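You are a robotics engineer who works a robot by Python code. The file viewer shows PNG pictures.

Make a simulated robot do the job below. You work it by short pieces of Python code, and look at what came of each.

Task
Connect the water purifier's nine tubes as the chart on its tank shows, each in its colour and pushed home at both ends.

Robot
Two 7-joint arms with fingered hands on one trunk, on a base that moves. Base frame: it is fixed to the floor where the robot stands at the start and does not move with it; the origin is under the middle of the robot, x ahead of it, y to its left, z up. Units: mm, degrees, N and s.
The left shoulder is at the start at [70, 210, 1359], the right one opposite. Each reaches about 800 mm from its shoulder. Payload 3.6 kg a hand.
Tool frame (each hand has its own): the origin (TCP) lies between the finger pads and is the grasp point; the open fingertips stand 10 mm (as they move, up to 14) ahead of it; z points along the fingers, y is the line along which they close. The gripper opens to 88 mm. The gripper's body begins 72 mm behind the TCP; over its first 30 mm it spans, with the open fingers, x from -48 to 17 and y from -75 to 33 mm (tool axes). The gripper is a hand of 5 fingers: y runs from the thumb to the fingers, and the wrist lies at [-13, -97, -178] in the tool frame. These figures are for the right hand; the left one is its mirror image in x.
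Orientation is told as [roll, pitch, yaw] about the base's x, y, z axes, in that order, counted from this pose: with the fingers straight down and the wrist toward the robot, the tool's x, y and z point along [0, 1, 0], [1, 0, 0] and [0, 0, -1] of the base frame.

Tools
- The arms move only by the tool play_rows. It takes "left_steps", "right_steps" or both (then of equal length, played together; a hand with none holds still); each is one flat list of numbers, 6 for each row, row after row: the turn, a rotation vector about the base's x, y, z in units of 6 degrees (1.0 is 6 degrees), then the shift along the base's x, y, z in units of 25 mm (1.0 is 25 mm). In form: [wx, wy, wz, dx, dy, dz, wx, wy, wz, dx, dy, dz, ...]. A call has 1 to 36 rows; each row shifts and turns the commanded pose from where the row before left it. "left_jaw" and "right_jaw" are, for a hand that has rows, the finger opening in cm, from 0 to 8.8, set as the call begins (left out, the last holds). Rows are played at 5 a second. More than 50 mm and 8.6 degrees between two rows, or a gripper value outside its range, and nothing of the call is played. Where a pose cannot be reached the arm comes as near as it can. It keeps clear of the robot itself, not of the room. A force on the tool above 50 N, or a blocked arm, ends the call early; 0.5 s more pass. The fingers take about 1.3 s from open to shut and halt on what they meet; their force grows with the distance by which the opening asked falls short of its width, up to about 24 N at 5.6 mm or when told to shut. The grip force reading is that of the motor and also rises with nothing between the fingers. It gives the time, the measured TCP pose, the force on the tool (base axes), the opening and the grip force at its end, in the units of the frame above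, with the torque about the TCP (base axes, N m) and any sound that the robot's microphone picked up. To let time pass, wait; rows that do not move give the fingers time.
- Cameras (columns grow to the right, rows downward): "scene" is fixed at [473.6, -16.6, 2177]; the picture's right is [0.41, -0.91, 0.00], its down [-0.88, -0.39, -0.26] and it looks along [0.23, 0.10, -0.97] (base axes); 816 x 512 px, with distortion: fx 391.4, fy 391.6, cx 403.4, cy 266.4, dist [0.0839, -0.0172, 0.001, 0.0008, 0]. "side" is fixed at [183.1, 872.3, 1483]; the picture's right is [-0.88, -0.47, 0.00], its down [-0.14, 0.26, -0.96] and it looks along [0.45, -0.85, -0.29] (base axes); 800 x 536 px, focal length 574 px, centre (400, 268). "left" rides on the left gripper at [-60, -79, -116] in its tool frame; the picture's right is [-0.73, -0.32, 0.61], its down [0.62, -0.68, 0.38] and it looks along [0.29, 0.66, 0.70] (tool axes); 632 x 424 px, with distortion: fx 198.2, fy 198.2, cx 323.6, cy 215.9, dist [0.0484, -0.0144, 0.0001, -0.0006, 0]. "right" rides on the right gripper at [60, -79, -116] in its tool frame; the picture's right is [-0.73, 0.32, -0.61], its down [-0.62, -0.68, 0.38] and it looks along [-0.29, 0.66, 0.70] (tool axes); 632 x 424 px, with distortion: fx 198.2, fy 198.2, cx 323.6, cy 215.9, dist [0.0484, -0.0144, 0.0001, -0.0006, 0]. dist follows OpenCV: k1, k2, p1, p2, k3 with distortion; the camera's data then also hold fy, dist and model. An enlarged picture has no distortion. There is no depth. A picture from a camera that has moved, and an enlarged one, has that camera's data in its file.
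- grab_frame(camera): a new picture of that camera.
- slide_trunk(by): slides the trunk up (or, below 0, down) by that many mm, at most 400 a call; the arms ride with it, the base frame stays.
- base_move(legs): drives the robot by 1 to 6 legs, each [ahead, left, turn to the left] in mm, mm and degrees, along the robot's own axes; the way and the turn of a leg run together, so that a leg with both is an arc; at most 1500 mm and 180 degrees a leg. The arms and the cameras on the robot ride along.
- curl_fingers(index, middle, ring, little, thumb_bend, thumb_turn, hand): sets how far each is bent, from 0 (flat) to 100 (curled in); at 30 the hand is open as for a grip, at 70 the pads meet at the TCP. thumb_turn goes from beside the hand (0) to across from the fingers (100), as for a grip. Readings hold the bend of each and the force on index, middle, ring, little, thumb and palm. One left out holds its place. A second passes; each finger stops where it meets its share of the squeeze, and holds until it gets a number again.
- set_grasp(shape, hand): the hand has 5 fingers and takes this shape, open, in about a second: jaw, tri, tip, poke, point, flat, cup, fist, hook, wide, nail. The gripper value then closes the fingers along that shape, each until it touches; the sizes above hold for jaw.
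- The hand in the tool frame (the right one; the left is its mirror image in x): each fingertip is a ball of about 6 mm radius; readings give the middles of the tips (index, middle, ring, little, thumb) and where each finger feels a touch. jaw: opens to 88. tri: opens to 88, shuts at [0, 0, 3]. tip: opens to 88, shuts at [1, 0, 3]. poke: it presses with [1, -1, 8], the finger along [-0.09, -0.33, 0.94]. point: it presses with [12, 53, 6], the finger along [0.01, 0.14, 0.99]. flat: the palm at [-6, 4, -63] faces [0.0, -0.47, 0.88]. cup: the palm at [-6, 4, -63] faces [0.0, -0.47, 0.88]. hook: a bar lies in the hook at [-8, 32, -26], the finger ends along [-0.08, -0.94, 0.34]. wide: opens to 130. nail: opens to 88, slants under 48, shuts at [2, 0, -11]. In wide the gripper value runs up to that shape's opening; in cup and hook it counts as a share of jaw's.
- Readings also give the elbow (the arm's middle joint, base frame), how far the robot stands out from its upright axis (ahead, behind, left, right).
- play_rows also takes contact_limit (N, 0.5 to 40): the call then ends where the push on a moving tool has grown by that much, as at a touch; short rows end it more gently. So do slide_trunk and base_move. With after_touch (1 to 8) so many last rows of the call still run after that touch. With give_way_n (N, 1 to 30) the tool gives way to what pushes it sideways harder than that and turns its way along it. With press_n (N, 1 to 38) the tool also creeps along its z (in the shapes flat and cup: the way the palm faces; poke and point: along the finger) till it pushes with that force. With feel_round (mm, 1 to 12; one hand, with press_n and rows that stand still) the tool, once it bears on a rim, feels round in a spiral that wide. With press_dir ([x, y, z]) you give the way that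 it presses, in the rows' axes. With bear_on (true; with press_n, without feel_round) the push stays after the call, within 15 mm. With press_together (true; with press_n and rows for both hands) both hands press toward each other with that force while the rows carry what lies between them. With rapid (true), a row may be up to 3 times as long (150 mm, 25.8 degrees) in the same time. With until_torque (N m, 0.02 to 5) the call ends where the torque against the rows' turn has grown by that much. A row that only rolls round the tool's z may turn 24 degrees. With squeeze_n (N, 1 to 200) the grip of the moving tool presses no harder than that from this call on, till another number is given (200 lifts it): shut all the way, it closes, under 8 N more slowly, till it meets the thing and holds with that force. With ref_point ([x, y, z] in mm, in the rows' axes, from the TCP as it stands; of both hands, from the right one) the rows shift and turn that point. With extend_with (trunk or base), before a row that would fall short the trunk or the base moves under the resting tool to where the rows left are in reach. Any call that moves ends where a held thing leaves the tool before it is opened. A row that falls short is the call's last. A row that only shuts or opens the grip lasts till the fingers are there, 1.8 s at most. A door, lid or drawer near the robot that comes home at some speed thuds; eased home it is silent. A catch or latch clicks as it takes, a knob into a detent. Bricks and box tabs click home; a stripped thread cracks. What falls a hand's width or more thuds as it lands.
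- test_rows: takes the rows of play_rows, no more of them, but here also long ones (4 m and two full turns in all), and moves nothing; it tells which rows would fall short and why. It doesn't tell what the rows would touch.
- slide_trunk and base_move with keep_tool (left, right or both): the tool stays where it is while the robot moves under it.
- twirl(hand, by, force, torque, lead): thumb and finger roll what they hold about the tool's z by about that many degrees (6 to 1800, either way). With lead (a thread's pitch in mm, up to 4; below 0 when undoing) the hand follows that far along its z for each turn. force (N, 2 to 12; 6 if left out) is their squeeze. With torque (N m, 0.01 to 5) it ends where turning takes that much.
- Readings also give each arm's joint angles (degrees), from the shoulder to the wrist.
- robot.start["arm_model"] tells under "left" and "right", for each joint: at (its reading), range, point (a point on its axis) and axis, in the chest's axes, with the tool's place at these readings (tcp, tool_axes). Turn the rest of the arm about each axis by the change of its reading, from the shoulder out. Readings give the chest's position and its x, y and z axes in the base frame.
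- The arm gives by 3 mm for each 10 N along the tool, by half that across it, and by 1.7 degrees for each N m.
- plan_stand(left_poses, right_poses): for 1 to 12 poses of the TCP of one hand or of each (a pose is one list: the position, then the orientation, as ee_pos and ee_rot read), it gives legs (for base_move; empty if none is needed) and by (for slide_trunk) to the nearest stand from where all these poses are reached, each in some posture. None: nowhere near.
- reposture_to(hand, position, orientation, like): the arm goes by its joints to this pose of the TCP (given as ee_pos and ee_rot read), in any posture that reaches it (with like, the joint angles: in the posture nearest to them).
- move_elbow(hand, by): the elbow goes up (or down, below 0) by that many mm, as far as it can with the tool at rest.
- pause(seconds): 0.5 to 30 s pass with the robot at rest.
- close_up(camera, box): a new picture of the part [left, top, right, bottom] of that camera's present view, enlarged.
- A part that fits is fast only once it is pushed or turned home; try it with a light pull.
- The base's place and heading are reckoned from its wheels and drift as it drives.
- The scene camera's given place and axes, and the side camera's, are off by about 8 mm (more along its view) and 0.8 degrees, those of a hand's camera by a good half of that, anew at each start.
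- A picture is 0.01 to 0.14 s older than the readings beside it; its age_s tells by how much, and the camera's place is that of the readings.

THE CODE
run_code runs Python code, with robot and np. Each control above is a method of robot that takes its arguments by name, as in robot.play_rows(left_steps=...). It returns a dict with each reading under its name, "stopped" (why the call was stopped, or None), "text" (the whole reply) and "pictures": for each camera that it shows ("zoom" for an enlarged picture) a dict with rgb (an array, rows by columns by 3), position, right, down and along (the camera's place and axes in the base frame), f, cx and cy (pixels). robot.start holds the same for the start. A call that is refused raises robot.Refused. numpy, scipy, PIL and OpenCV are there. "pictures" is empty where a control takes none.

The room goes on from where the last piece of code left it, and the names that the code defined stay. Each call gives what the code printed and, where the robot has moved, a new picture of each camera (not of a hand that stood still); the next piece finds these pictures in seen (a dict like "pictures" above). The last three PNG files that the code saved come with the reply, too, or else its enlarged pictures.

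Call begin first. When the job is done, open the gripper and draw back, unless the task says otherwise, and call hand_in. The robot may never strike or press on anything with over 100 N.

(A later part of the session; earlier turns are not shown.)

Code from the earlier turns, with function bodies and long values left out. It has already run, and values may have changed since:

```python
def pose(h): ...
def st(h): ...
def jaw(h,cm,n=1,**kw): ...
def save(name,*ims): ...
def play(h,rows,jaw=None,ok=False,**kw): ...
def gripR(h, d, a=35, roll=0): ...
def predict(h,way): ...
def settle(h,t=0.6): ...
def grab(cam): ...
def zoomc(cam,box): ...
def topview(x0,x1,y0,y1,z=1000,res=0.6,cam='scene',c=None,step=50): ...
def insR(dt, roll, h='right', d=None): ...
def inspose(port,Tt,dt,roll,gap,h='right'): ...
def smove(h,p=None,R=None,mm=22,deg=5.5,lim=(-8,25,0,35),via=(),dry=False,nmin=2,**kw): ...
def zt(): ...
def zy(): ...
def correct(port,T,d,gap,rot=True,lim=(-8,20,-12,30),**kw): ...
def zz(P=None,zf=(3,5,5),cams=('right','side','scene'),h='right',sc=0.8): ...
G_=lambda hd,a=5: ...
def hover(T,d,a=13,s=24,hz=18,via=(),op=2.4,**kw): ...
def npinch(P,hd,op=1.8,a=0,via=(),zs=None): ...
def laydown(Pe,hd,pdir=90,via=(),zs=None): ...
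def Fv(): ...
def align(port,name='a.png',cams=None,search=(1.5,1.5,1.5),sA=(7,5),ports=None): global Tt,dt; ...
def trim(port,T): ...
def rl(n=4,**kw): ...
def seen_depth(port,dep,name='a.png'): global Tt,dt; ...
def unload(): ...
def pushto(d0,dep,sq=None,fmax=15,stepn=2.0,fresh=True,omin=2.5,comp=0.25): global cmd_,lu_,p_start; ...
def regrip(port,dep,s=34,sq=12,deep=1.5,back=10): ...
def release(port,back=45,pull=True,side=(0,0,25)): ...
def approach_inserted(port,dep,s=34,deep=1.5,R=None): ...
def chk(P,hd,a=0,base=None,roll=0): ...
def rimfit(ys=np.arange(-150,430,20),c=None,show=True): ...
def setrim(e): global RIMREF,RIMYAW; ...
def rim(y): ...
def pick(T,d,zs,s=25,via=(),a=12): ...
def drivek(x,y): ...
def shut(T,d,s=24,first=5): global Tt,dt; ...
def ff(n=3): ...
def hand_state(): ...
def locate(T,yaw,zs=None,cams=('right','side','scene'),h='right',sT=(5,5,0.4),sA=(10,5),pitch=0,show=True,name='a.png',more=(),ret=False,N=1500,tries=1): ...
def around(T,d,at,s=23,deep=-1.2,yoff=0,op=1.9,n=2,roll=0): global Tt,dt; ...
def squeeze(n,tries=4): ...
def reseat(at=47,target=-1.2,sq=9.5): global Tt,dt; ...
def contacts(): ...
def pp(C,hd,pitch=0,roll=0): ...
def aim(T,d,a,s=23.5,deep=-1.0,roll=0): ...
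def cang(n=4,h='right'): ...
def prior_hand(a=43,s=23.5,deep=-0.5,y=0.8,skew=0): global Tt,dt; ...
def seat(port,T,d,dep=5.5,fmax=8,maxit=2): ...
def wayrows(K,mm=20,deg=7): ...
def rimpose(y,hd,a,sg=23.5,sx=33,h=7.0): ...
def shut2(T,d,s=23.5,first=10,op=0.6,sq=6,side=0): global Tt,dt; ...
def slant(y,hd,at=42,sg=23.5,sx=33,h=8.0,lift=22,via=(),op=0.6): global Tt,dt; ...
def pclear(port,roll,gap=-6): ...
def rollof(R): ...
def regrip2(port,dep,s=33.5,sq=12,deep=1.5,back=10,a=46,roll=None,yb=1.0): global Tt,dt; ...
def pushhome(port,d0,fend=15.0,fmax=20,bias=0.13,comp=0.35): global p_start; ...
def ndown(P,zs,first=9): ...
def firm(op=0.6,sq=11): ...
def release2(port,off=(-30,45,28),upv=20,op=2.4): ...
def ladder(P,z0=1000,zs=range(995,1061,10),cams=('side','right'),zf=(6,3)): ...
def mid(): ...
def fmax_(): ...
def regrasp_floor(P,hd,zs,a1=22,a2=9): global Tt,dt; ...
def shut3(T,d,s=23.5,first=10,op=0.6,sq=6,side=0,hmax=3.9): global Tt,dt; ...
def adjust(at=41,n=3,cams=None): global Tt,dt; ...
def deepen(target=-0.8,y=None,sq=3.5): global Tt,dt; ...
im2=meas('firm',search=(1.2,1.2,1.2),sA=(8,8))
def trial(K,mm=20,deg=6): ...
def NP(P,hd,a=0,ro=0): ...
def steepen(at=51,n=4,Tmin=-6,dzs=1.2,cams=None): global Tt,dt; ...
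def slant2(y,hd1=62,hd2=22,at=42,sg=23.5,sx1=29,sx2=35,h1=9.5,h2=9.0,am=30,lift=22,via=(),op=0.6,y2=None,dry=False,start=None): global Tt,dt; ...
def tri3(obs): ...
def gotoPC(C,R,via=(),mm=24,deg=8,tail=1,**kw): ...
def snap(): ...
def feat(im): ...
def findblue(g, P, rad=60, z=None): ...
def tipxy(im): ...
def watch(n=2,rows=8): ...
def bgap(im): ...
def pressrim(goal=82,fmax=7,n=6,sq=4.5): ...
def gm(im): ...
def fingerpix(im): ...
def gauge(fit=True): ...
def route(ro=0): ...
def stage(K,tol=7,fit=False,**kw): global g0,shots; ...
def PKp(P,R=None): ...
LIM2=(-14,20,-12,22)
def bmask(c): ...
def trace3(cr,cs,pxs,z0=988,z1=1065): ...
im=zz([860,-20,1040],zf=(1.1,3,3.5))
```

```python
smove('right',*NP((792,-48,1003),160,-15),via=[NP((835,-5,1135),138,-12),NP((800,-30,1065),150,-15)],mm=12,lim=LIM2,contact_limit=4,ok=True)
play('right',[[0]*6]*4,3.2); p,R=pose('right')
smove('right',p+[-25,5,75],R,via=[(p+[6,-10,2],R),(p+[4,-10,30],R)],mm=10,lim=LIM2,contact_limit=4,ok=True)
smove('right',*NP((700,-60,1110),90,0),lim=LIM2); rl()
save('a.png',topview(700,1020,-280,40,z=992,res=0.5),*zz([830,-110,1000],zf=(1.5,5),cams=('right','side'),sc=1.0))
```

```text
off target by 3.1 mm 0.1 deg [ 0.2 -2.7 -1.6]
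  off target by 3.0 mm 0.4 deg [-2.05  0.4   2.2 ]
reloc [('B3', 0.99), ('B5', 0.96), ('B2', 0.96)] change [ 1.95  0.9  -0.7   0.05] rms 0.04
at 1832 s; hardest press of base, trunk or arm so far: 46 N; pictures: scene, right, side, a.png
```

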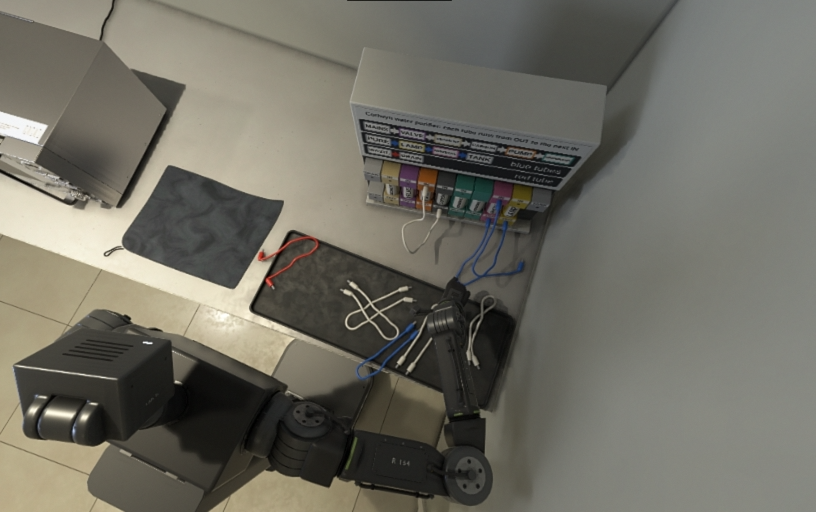

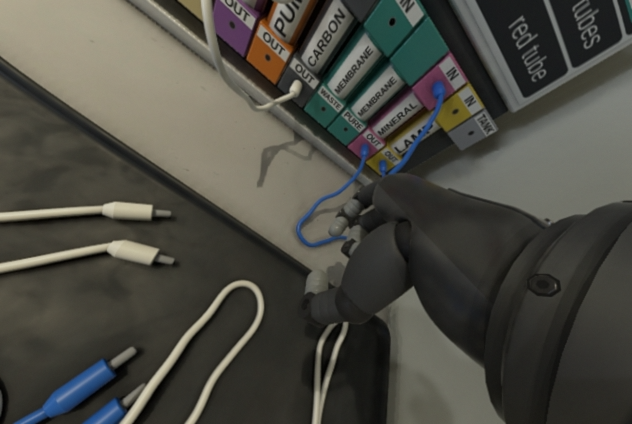

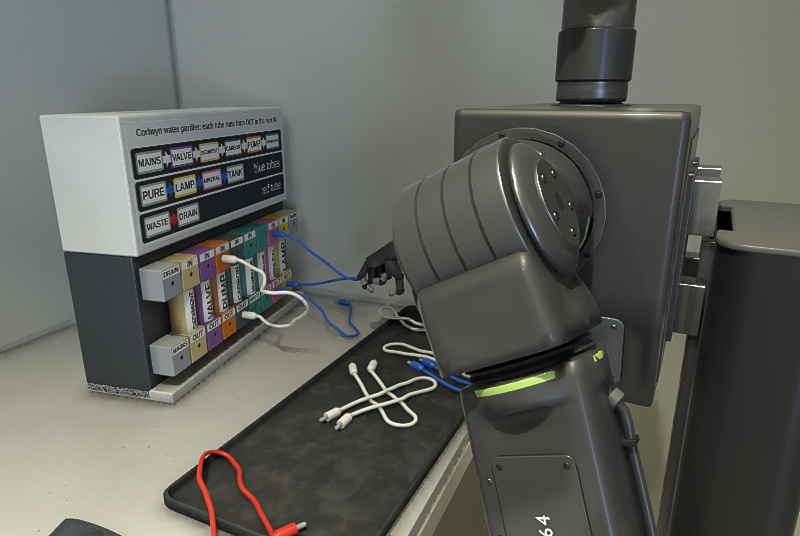

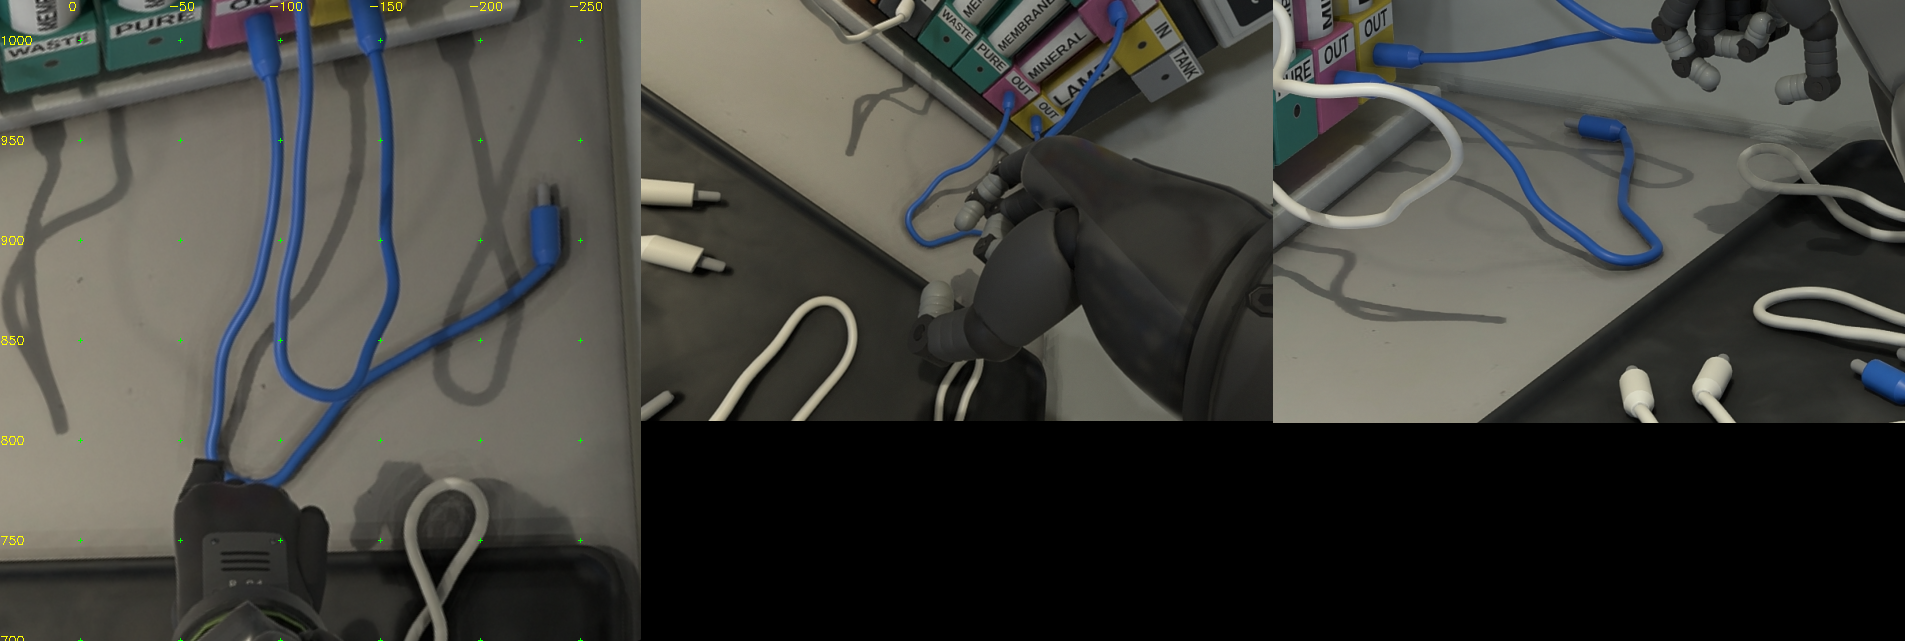

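```python
p,R=pose('right')
for hd in (10,0,-10,-20):
  for a,ro in ((12,0),(12,8)):
    K=[NP((735,-90,1100),45,a,ro),NP((755,-110,1060),hd,a,ro),NP((806,-119,996),hd,a,ro)]
    r=predict('right',K); print(hd,a,ro,trial([(p,R)]+K),r[0],r[1],r[2])
```

```text
10 12 0 (19, 'every row is in reach') [ -1.62  65.97 120.48  62.53] 1.0 [ 65.1   47.56 -95.36  70.06  39.07 -68.3  127.25]
10 12 8 (20, 'every row is in reach') [ -4.8   72.48 121.18  63.53] 1.0 [ 53.77  48.33 -72.91  68.37  38.81 -69.18 114.86]
0 12 0 (21, 'every row is in reach') [ -1.62  65.97 106.57  62.53] 1.8714390424823506 [  76.54   41.7  -116.06   65.48   53.36  -67.4   139.21]
0 12 8 (22, 'every row is in reach') [ -4.8   72.48 110.38  63.53] 1.1770880211183794 [ 66.43  46.41 -94.46  65.27  49.95 -68.56 129.05]
-10 12 0 (23, 'every row is in reach') [-1.62 65.97 94.3  62.53] 1.774329774589134 [  79.89   36.04 -124.55   59.46   64.65  -68.57  145.24]
-10 12 8 (24, 'every row is in reach') [ -4.8   72.48 101.09  63.53] 1.532378010134849 [  74.15   42.17 -108.93   61.03   60.79  -68.38  139.06]
-20 12 0 (24, 'every row is in reach') [-1.62 65.97 84.02 62.53] 3.3506492330180038 [  81.44   29.99 -132.38   51.72   77.62  -69.39  148.8 ]
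-20 12 8 (25, 'every row is in reach') [-4.8  72.48 93.6  63.53] 2.406208316092318 [  78.29   37.22 -118.88   55.55   71.73  -68.67  146.03]
at 1832 s; hardest press of base, trunk or arm so far: 46 N; pictures: scene, side
```

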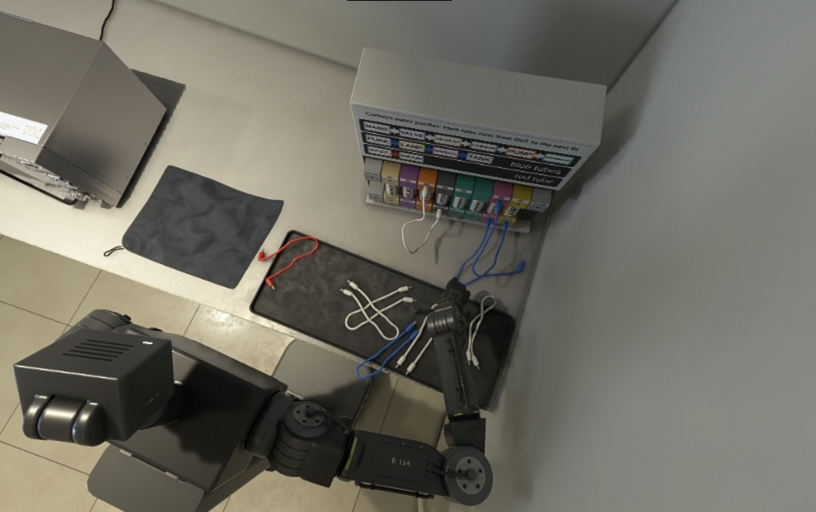

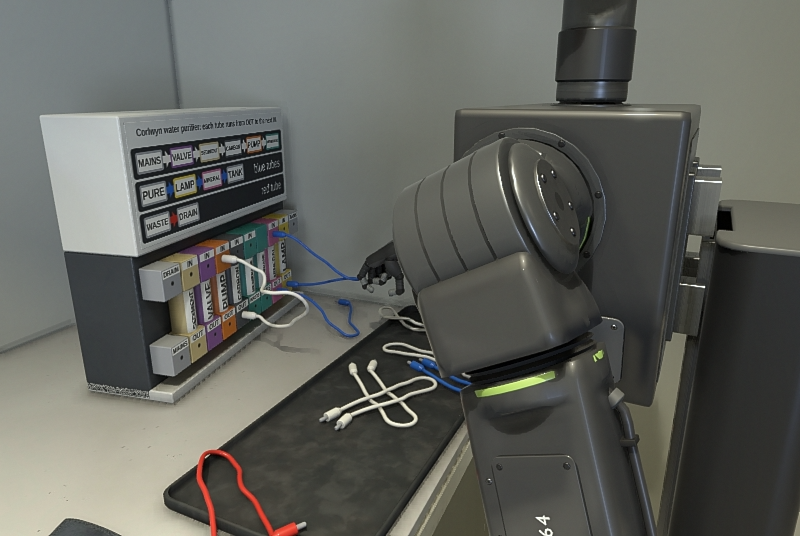

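```python
jaw('right',2.2,2)
smove('right',*NP((765,-114,1045),-5,12),via=[NP((725,-85,1100),45,12),NP((745,-105,1070),0,12)],lim=LIM2); st('right'); rl()
g=grab('right'); save('a.png',zoomc('right',[200,150,450,317]),topview(740,880,-190,-40,z=992.5,res=0.35))
```

```text
right t 1837.8 p [766.9, -115.3, 1033.9] rot [12.2, 0.1, -95.1] F [0.0, 0.0, -0.2] M [-0.02, 0.0, 0.04] open 21.8 grip 0.0 
   q [83.1, 50.7, -116.1, 83.1, 53.1, -77.9, 146.2] elbow [502.6, -127.6, 1358.7]
  rl: no ports in view
at 1838 s; hardest press of base, trunk or arm so far: 46 N; pictures: scene, right, side, a.png
```

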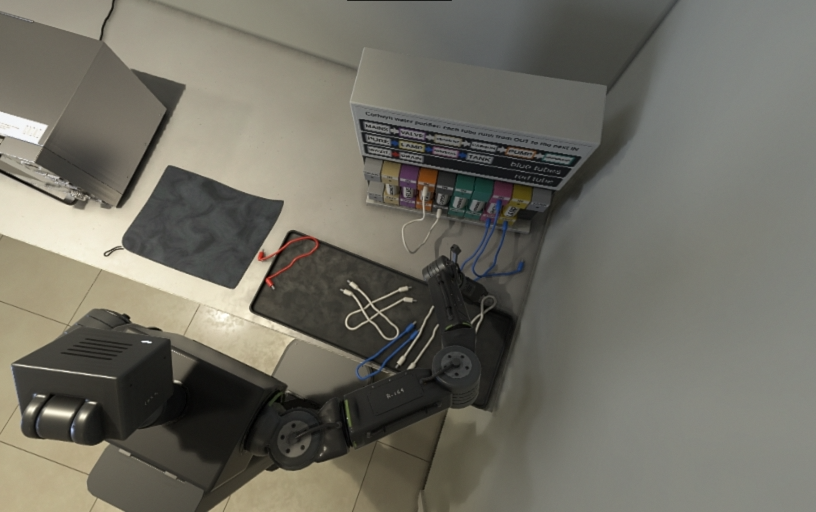

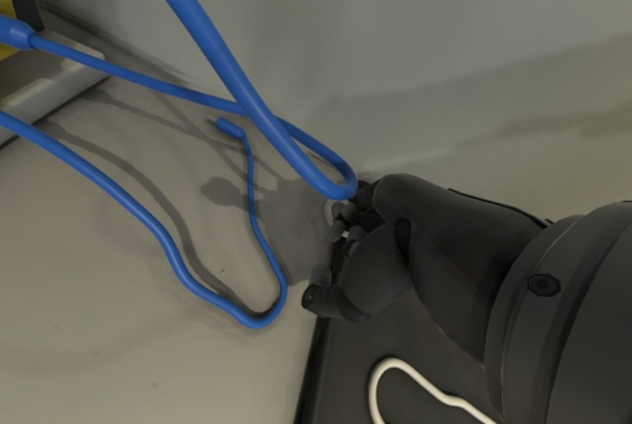

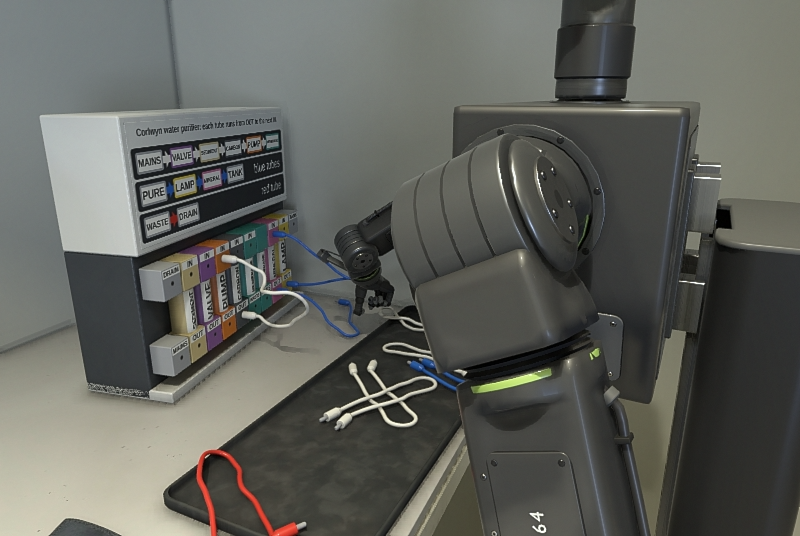

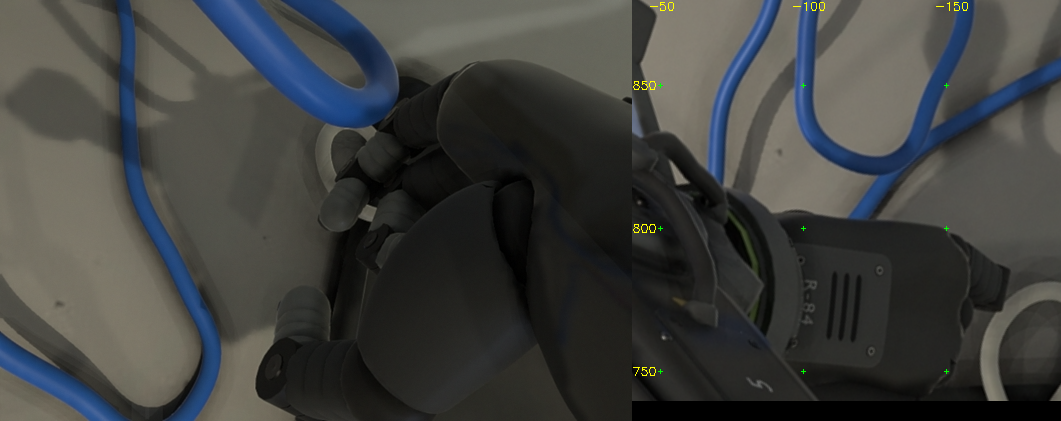

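```python
import inspect
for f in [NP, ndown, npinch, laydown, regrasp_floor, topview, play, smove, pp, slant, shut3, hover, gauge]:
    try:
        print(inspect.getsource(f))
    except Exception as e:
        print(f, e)
```

```text
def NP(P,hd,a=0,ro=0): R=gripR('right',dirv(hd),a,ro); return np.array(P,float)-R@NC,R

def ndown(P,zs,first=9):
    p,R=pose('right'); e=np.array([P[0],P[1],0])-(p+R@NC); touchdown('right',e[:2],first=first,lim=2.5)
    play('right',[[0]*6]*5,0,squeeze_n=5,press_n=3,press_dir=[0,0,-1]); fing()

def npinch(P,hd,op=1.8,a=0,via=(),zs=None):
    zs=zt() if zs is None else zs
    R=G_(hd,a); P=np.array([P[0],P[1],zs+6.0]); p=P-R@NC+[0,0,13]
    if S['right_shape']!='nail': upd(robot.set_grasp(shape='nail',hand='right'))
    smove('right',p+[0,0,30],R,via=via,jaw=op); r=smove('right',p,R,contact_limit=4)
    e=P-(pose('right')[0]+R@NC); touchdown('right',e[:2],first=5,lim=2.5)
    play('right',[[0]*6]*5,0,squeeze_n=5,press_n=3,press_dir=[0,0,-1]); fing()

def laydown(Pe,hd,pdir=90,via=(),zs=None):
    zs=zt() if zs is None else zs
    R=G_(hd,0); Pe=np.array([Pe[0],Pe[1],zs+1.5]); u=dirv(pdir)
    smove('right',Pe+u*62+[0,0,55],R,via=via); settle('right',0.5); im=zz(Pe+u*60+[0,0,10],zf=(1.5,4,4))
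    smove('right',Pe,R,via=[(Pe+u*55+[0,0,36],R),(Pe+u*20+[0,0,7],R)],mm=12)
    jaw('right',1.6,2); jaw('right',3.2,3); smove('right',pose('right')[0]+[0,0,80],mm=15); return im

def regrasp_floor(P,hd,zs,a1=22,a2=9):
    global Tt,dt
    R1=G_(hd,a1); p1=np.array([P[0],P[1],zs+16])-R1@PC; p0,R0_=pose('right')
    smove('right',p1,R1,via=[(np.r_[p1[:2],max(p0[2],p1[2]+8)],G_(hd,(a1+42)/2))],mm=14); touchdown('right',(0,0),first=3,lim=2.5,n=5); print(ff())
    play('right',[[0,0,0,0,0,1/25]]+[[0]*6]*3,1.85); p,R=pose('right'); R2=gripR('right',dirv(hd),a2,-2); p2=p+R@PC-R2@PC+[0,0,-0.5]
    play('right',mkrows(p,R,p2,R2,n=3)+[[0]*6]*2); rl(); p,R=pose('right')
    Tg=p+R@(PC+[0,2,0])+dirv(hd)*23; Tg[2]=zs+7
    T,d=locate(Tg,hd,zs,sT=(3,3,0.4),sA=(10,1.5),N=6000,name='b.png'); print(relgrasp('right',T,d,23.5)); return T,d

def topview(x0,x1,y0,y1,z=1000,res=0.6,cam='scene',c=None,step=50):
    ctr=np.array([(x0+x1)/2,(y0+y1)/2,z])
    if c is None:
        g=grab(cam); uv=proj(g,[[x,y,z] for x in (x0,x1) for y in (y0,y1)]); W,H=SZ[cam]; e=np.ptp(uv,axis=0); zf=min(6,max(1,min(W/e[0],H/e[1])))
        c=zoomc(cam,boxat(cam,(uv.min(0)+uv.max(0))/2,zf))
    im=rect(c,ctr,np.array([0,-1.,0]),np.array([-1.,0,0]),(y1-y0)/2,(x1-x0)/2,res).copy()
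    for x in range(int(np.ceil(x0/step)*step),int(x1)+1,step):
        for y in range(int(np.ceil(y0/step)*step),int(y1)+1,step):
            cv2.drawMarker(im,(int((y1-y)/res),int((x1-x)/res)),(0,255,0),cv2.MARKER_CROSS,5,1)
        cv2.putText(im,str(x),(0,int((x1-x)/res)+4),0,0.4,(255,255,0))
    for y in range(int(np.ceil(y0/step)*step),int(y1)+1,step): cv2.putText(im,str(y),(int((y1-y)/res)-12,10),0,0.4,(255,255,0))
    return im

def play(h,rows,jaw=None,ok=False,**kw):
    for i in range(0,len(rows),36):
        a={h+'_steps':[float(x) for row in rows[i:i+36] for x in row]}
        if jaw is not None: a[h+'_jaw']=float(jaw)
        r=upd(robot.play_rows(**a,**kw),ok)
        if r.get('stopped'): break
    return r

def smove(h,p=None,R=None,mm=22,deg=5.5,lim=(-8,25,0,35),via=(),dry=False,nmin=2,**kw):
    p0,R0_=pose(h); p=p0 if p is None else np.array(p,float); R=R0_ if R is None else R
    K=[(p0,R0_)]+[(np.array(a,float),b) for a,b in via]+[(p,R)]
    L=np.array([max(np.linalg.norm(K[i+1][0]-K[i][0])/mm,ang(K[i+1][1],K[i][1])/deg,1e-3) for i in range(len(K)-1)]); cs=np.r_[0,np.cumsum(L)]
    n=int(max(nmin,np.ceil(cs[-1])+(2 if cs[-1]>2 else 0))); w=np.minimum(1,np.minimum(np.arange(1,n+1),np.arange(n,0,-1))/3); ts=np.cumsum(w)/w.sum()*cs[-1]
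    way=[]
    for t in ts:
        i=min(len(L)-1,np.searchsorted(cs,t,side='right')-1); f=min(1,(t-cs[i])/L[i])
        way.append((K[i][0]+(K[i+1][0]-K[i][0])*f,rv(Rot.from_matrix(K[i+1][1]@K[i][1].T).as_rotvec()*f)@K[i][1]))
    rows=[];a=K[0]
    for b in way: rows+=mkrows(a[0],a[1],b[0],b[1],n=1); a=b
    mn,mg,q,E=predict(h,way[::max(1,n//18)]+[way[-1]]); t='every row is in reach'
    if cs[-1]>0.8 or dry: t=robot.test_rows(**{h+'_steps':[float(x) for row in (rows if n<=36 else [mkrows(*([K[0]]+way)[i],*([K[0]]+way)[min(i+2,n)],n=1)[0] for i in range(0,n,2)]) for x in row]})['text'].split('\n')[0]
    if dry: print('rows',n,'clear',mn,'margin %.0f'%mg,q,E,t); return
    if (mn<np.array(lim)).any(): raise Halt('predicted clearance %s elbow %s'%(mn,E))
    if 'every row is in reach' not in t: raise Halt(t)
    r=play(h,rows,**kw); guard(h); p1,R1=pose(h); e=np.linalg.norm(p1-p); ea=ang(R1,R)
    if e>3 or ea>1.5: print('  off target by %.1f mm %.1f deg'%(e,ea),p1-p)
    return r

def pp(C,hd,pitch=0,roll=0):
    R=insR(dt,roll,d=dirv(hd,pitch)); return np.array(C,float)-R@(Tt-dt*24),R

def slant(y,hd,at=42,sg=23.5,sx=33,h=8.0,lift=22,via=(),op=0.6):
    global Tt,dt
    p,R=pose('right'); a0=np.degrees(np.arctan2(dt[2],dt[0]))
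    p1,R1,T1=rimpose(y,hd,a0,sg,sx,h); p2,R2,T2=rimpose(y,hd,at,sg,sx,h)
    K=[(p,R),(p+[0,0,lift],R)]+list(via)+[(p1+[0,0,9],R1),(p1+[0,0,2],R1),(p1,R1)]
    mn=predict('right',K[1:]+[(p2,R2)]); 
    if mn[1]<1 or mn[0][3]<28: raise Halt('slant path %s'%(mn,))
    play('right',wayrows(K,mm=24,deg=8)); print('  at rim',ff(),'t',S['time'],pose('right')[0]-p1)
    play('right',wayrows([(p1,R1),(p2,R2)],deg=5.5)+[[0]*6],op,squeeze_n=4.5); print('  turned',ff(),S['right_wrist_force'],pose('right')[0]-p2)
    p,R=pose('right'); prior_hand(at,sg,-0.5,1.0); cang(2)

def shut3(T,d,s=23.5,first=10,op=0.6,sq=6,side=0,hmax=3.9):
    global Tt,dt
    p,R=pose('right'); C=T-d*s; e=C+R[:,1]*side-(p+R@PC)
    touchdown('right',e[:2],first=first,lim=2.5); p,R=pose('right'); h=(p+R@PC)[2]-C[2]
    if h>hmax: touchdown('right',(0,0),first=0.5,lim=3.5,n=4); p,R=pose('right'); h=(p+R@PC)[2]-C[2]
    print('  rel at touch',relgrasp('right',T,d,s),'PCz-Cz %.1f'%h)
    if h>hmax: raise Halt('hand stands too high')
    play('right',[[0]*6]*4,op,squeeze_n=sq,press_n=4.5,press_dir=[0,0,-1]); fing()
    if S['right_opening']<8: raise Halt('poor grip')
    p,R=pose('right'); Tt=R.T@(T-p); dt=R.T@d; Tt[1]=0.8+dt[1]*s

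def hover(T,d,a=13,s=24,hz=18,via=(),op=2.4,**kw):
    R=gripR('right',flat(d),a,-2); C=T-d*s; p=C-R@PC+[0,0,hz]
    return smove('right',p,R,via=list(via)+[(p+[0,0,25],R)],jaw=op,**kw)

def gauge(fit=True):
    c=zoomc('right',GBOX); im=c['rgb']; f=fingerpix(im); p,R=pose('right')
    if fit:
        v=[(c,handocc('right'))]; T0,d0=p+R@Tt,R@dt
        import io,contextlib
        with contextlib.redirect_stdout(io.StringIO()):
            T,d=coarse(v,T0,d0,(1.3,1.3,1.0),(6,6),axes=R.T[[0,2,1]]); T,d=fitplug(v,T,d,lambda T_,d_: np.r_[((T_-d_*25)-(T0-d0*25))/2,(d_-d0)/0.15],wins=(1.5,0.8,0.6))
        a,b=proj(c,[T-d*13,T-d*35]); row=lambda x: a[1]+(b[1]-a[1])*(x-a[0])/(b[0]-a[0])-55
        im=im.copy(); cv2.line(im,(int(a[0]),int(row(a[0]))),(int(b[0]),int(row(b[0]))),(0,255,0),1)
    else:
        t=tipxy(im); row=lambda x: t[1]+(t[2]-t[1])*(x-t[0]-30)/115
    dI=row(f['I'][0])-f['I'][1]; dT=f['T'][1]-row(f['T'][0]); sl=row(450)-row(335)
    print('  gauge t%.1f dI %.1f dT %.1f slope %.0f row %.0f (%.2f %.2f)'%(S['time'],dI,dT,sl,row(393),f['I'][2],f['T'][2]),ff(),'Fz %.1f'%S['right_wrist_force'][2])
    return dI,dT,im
at 1838 s; hardest press of base, trunk or arm so far: 46 N; pictures: none, as the robot has not moved
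```

```python
st() 
im=topview(380,1020,-330,560,z=995,res=1.0)
im2=topview(700,1000,-320,60,z=995,res=0.45)
save('a.png',im); save('b.png',im2)
save('c.png',grab('right')['rgb'],grab('side')['rgb'])
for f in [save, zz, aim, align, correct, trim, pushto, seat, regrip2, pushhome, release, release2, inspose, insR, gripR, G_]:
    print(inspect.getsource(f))
```

```text
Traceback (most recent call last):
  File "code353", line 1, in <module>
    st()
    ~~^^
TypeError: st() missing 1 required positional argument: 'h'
at 1838 s; hardest press of base, trunk or arm so far: 46 N; pictures: none, as the robot has not moved
```

```python
st('right') 
im=topview(380,1020,-330,560,z=995,res=1.0)
im2=topview(700,1000,-320,60,z=995,res=0.45)
save('a.png',im); save('b.png',im2)
save('c.png',grab('right')['rgb'],grab('side')['rgb'])
```

```text
right t 1837.8 p [766.9, -115.3, 1033.9] rot [12.2, 0.1, -95.1] F [0.0, 0.0, -0.2] M [-0.02, 0.0, 0.04] open 21.8 grip 0.0 
   q [83.1, 50.7, -116.1, 83.1, 53.1, -77.9, 146.2] elbow [502.6, -127.6, 1358.7]
at 1838 s; hardest press of base, trunk or arm so far: 46 N; pictures: a.png, b.png, c.png
```

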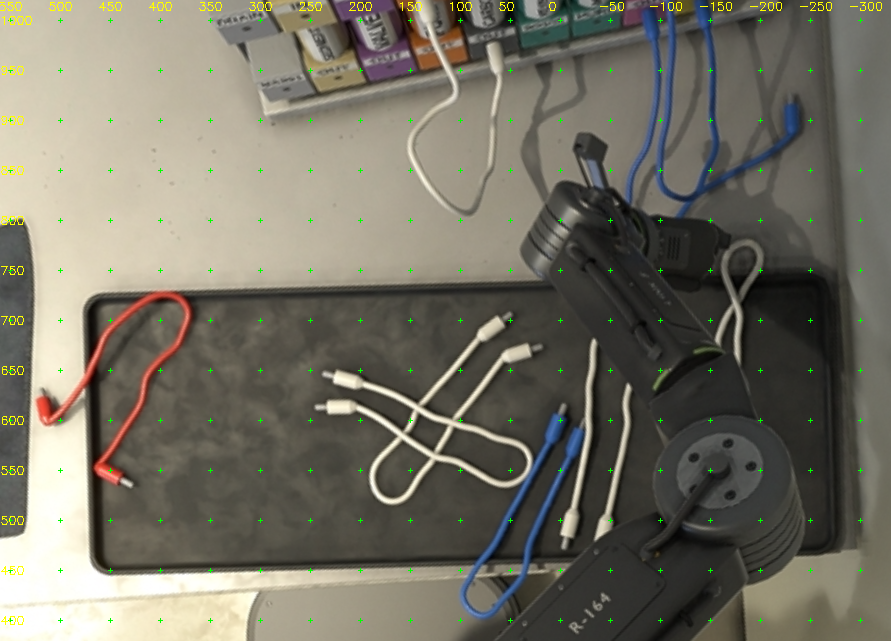

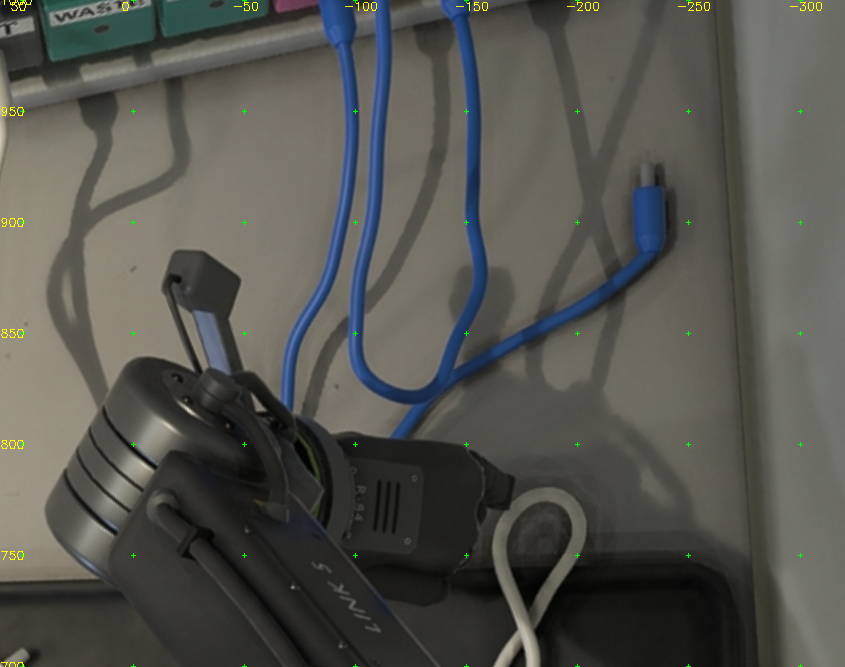

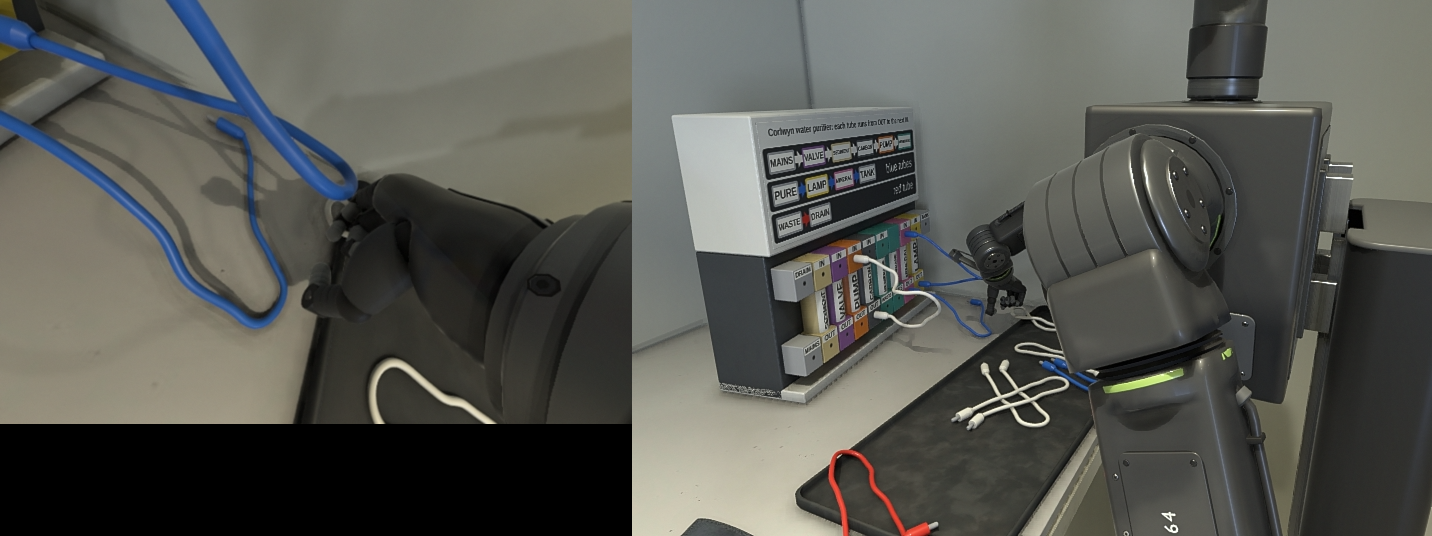

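```python
LIM2=(-14,20,-12,22)
smove('right',*NP((804,-119,1004),-5,12),via=[NP((795,-118,1017),-5,12)],lim=LIM2,mm=14,contact_limit=4)
st('right'); print(ff())
save('a.png',*zz((804,-119,995),zf=(3,6,6)))
```

```text
off target by 3.5 mm 0.2 deg [ 1.22  3.   -1.27]
right t 1840.7 p [805.7, -117.0, 991.4] rot [11.9, 0.2, -95.0] F [0.9, 0.3, 0.3] M [-0.02, 0.02, -0.01] open 21.8 grip 0.1 
   q [76.0, 41.1, -113.9, 64.0, 55.0, -70.8, 140.9] elbow [532.6, -85.1, 1327.1]
I 0.1 M 0.0 T 0.0 o 21.8
at 1841 s; hardest press of base, trunk or arm so far: 46 N; pictures: scene, right, side, a.png
```

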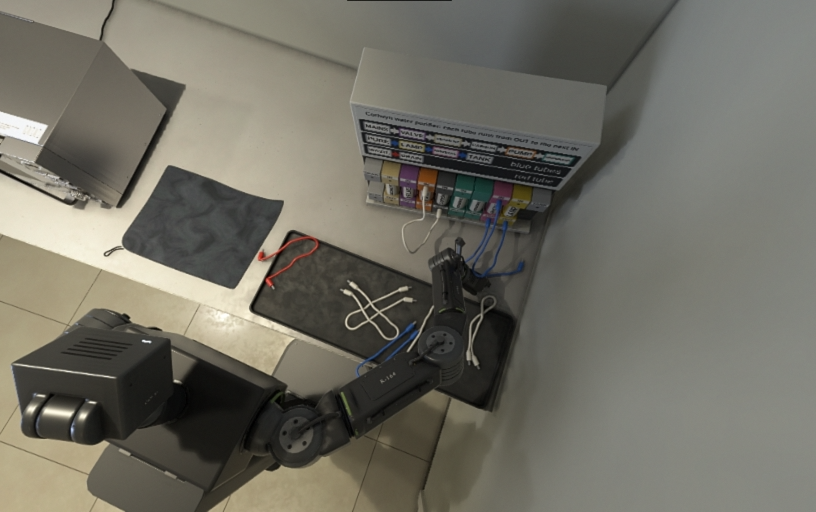

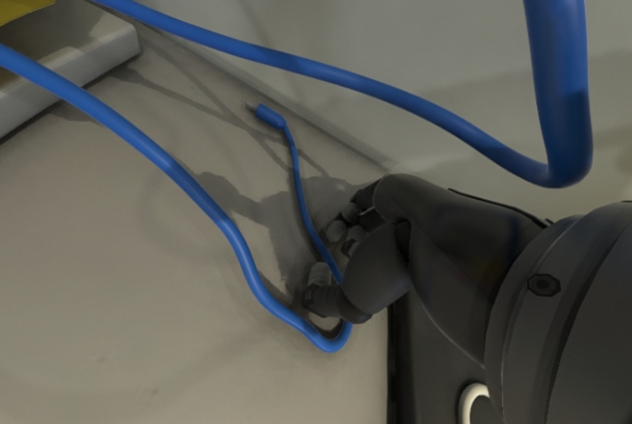

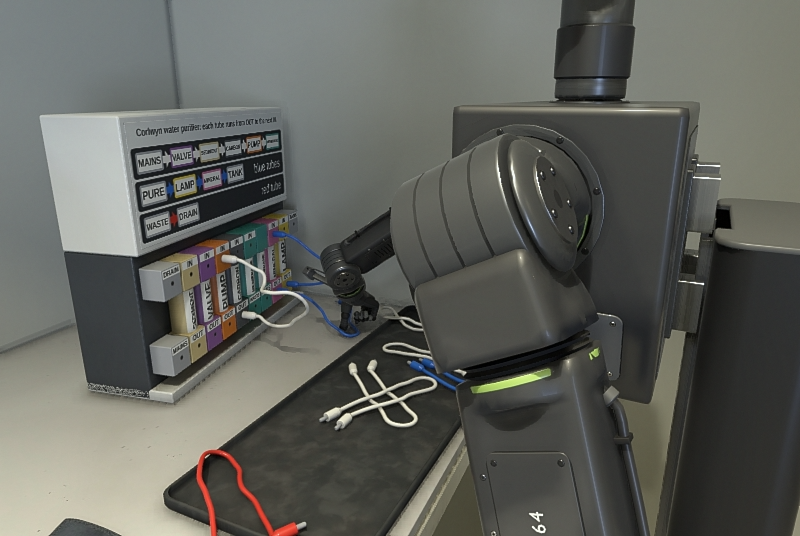

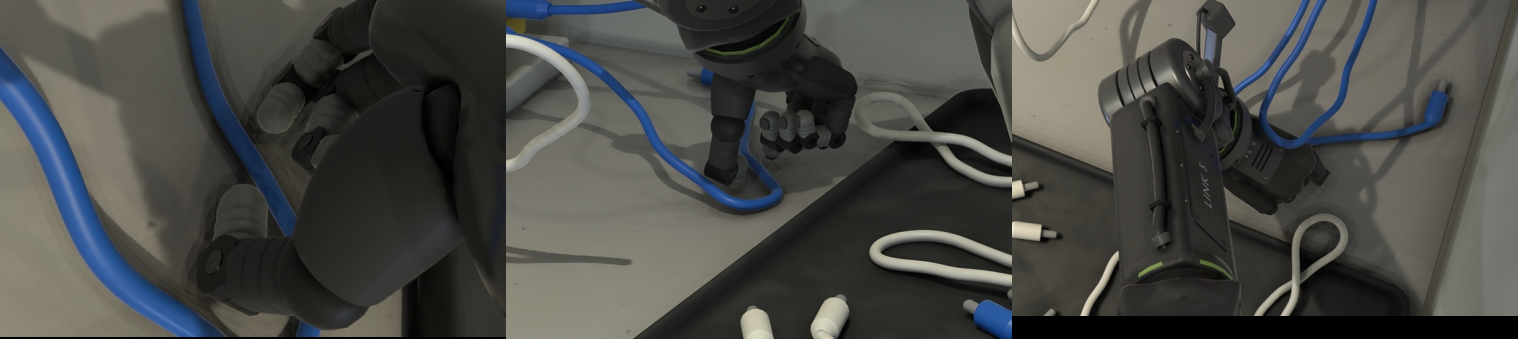

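```python
ndown((805,-118),zt(),first=3)
play('right',[[0,0,0,0,0,6/25]]*2+[[0]*6])
st('right')
save('a.png',*zz((804,-119,1005),zf=(2,5,4)))
```

```text
>> stopped in row 6 (right hand): the force on the tool changed by as much as was asked; the commanded pose now lies on the row's line, as far along as the tool got
  tips [[3.0, 5.0, -9.6], [-6.9, -3.6, -47.5], [1.2, -10.7, -11.5]] touch [[-0.4, 6.4, -5.0], [-2.0, -6.0, -5.5]] f [2.0, 0.0, 0.0, 0.0, 0.5, 0.1] open 2.1 grip 4.7 t 1844.8
right t 1845.9 p [805.0, -120.7, 996.3] rot [11.9, 0.2, -95.0] F [0.4, 0.9, -0.8] M [-0.03, 0.0, -0.03] open 1.2 grip 3.4 
   q [76.2, 42.0, -113.2, 65.2, 54.4, -71.4, 140.7] elbow [525.8, -90.0, 1329.3]
at 1846 s; hardest press of base, trunk or arm so far: 46 N; pictures: scene, right, side, a.png
```

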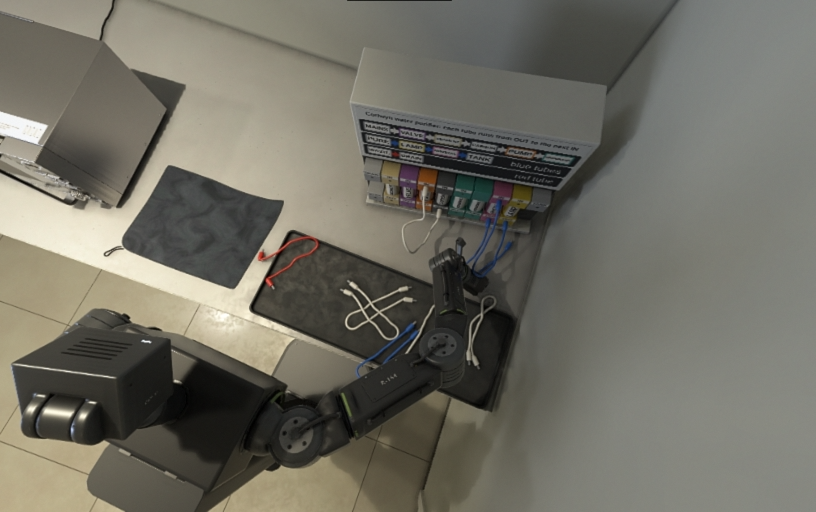

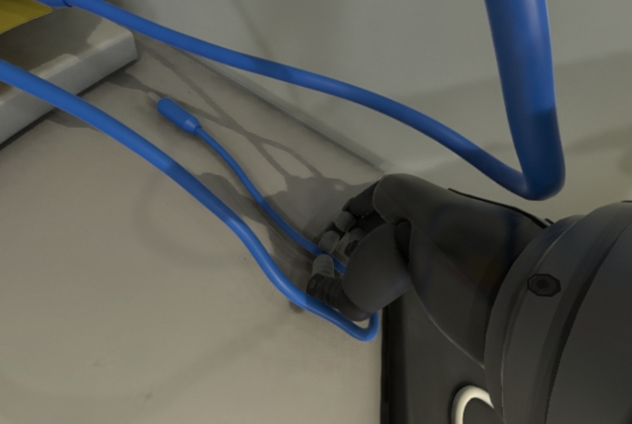

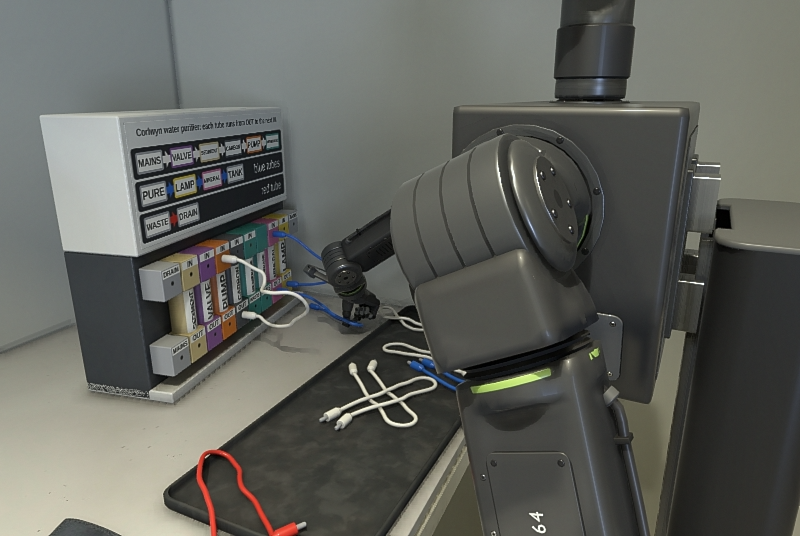

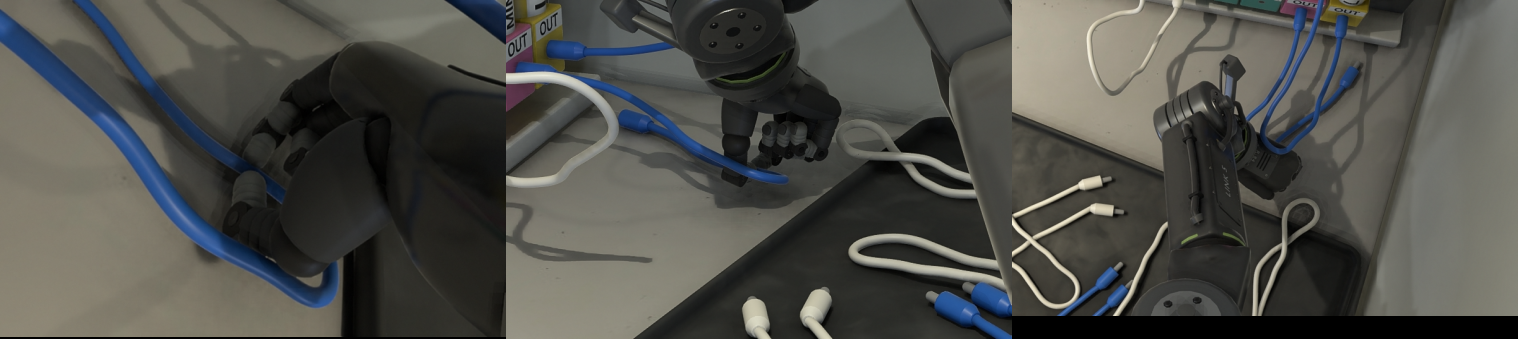

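```python
smove('right',*NP((755,-112,1135),5,8),via=[NP((775,-118,1025),-3,12),NP((745,-118,1050),0,12),NP((742,-116,1095),3,10)],lim=LIM2,mm=14)
st('right')
save('a.png',*zz((800,-119,1070),zf=(1.2,3.5,3.5)))
```

```text
off target by 4.0 mm 0.6 deg [ 2.94 -2.23 -1.46]
right t 1849.2 p [757.8, -115.2, 1122.2] rot [7.6, -0.3, -85.4] F [9.7, -1.2, -4.6] M [-0.15, 0.19, -0.39] open 1.1 grip 4.9 
   q [103.2, 56.5, -126.6, 96.0, 59.5, -81.4, 134.4] elbow [477.8, -146.3, 1423.8]
at 1850 s; hardest press of base, trunk or arm so far: 46 N; pictures: scene, right, side, a.png
```

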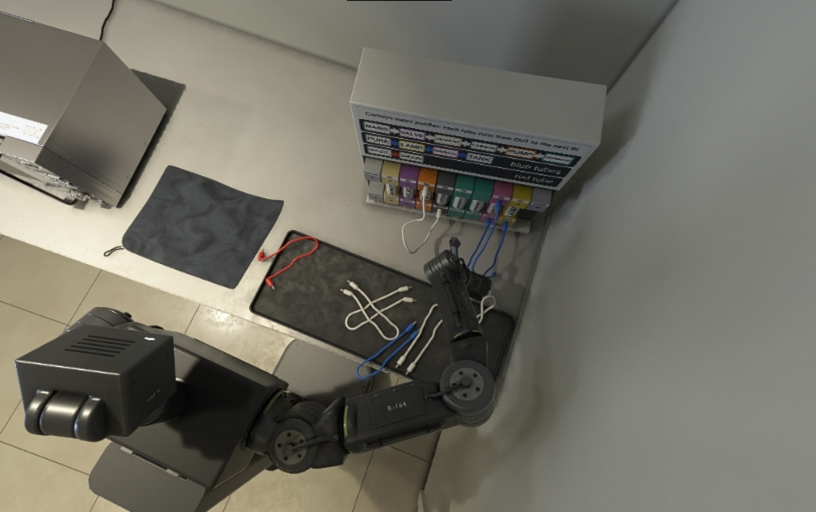

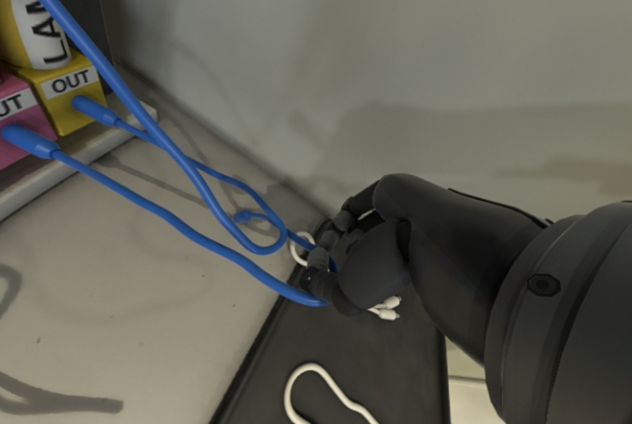

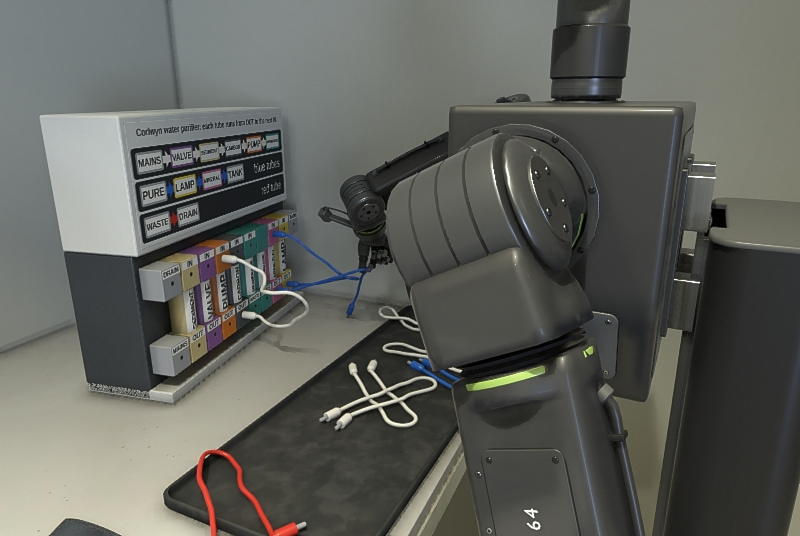

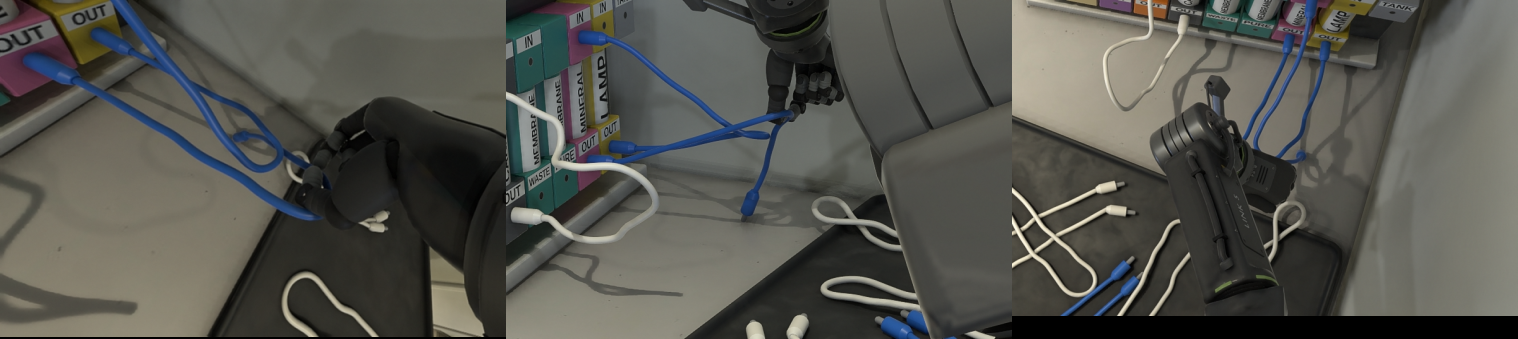

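```python
smove('right',*NP((815,-25,1135),35,5),via=[NP((772,-100,1128),8,8),NP((785,-55,1130),20,6)],lim=LIM2,mm=14,contact_limit=5,ok=True)
st('right')
save('a.png',*zz((820,-40,1070),zf=(1.2,3.5,3.5)))
```

```text
off target by 5.0 mm 0.7 deg [-4.48  1.65  1.51]
right t 1854.9 p [810.4, -24.6, 1125.2] rot [5.2, 0.5, -54.6] F [2.4, -2.7, -0.8] M [-0.01, 0.05, -0.11] open 0.9 grip 5.1 
   q [102.2, 47.5, -125.1, 93.7, 57.2, -68.7, 114.5] elbow [512.7, -113.8, 1425.9]
at 1855 s; hardest press of base, trunk or arm so far: 46 N; pictures: scene, right, side, a.png
```

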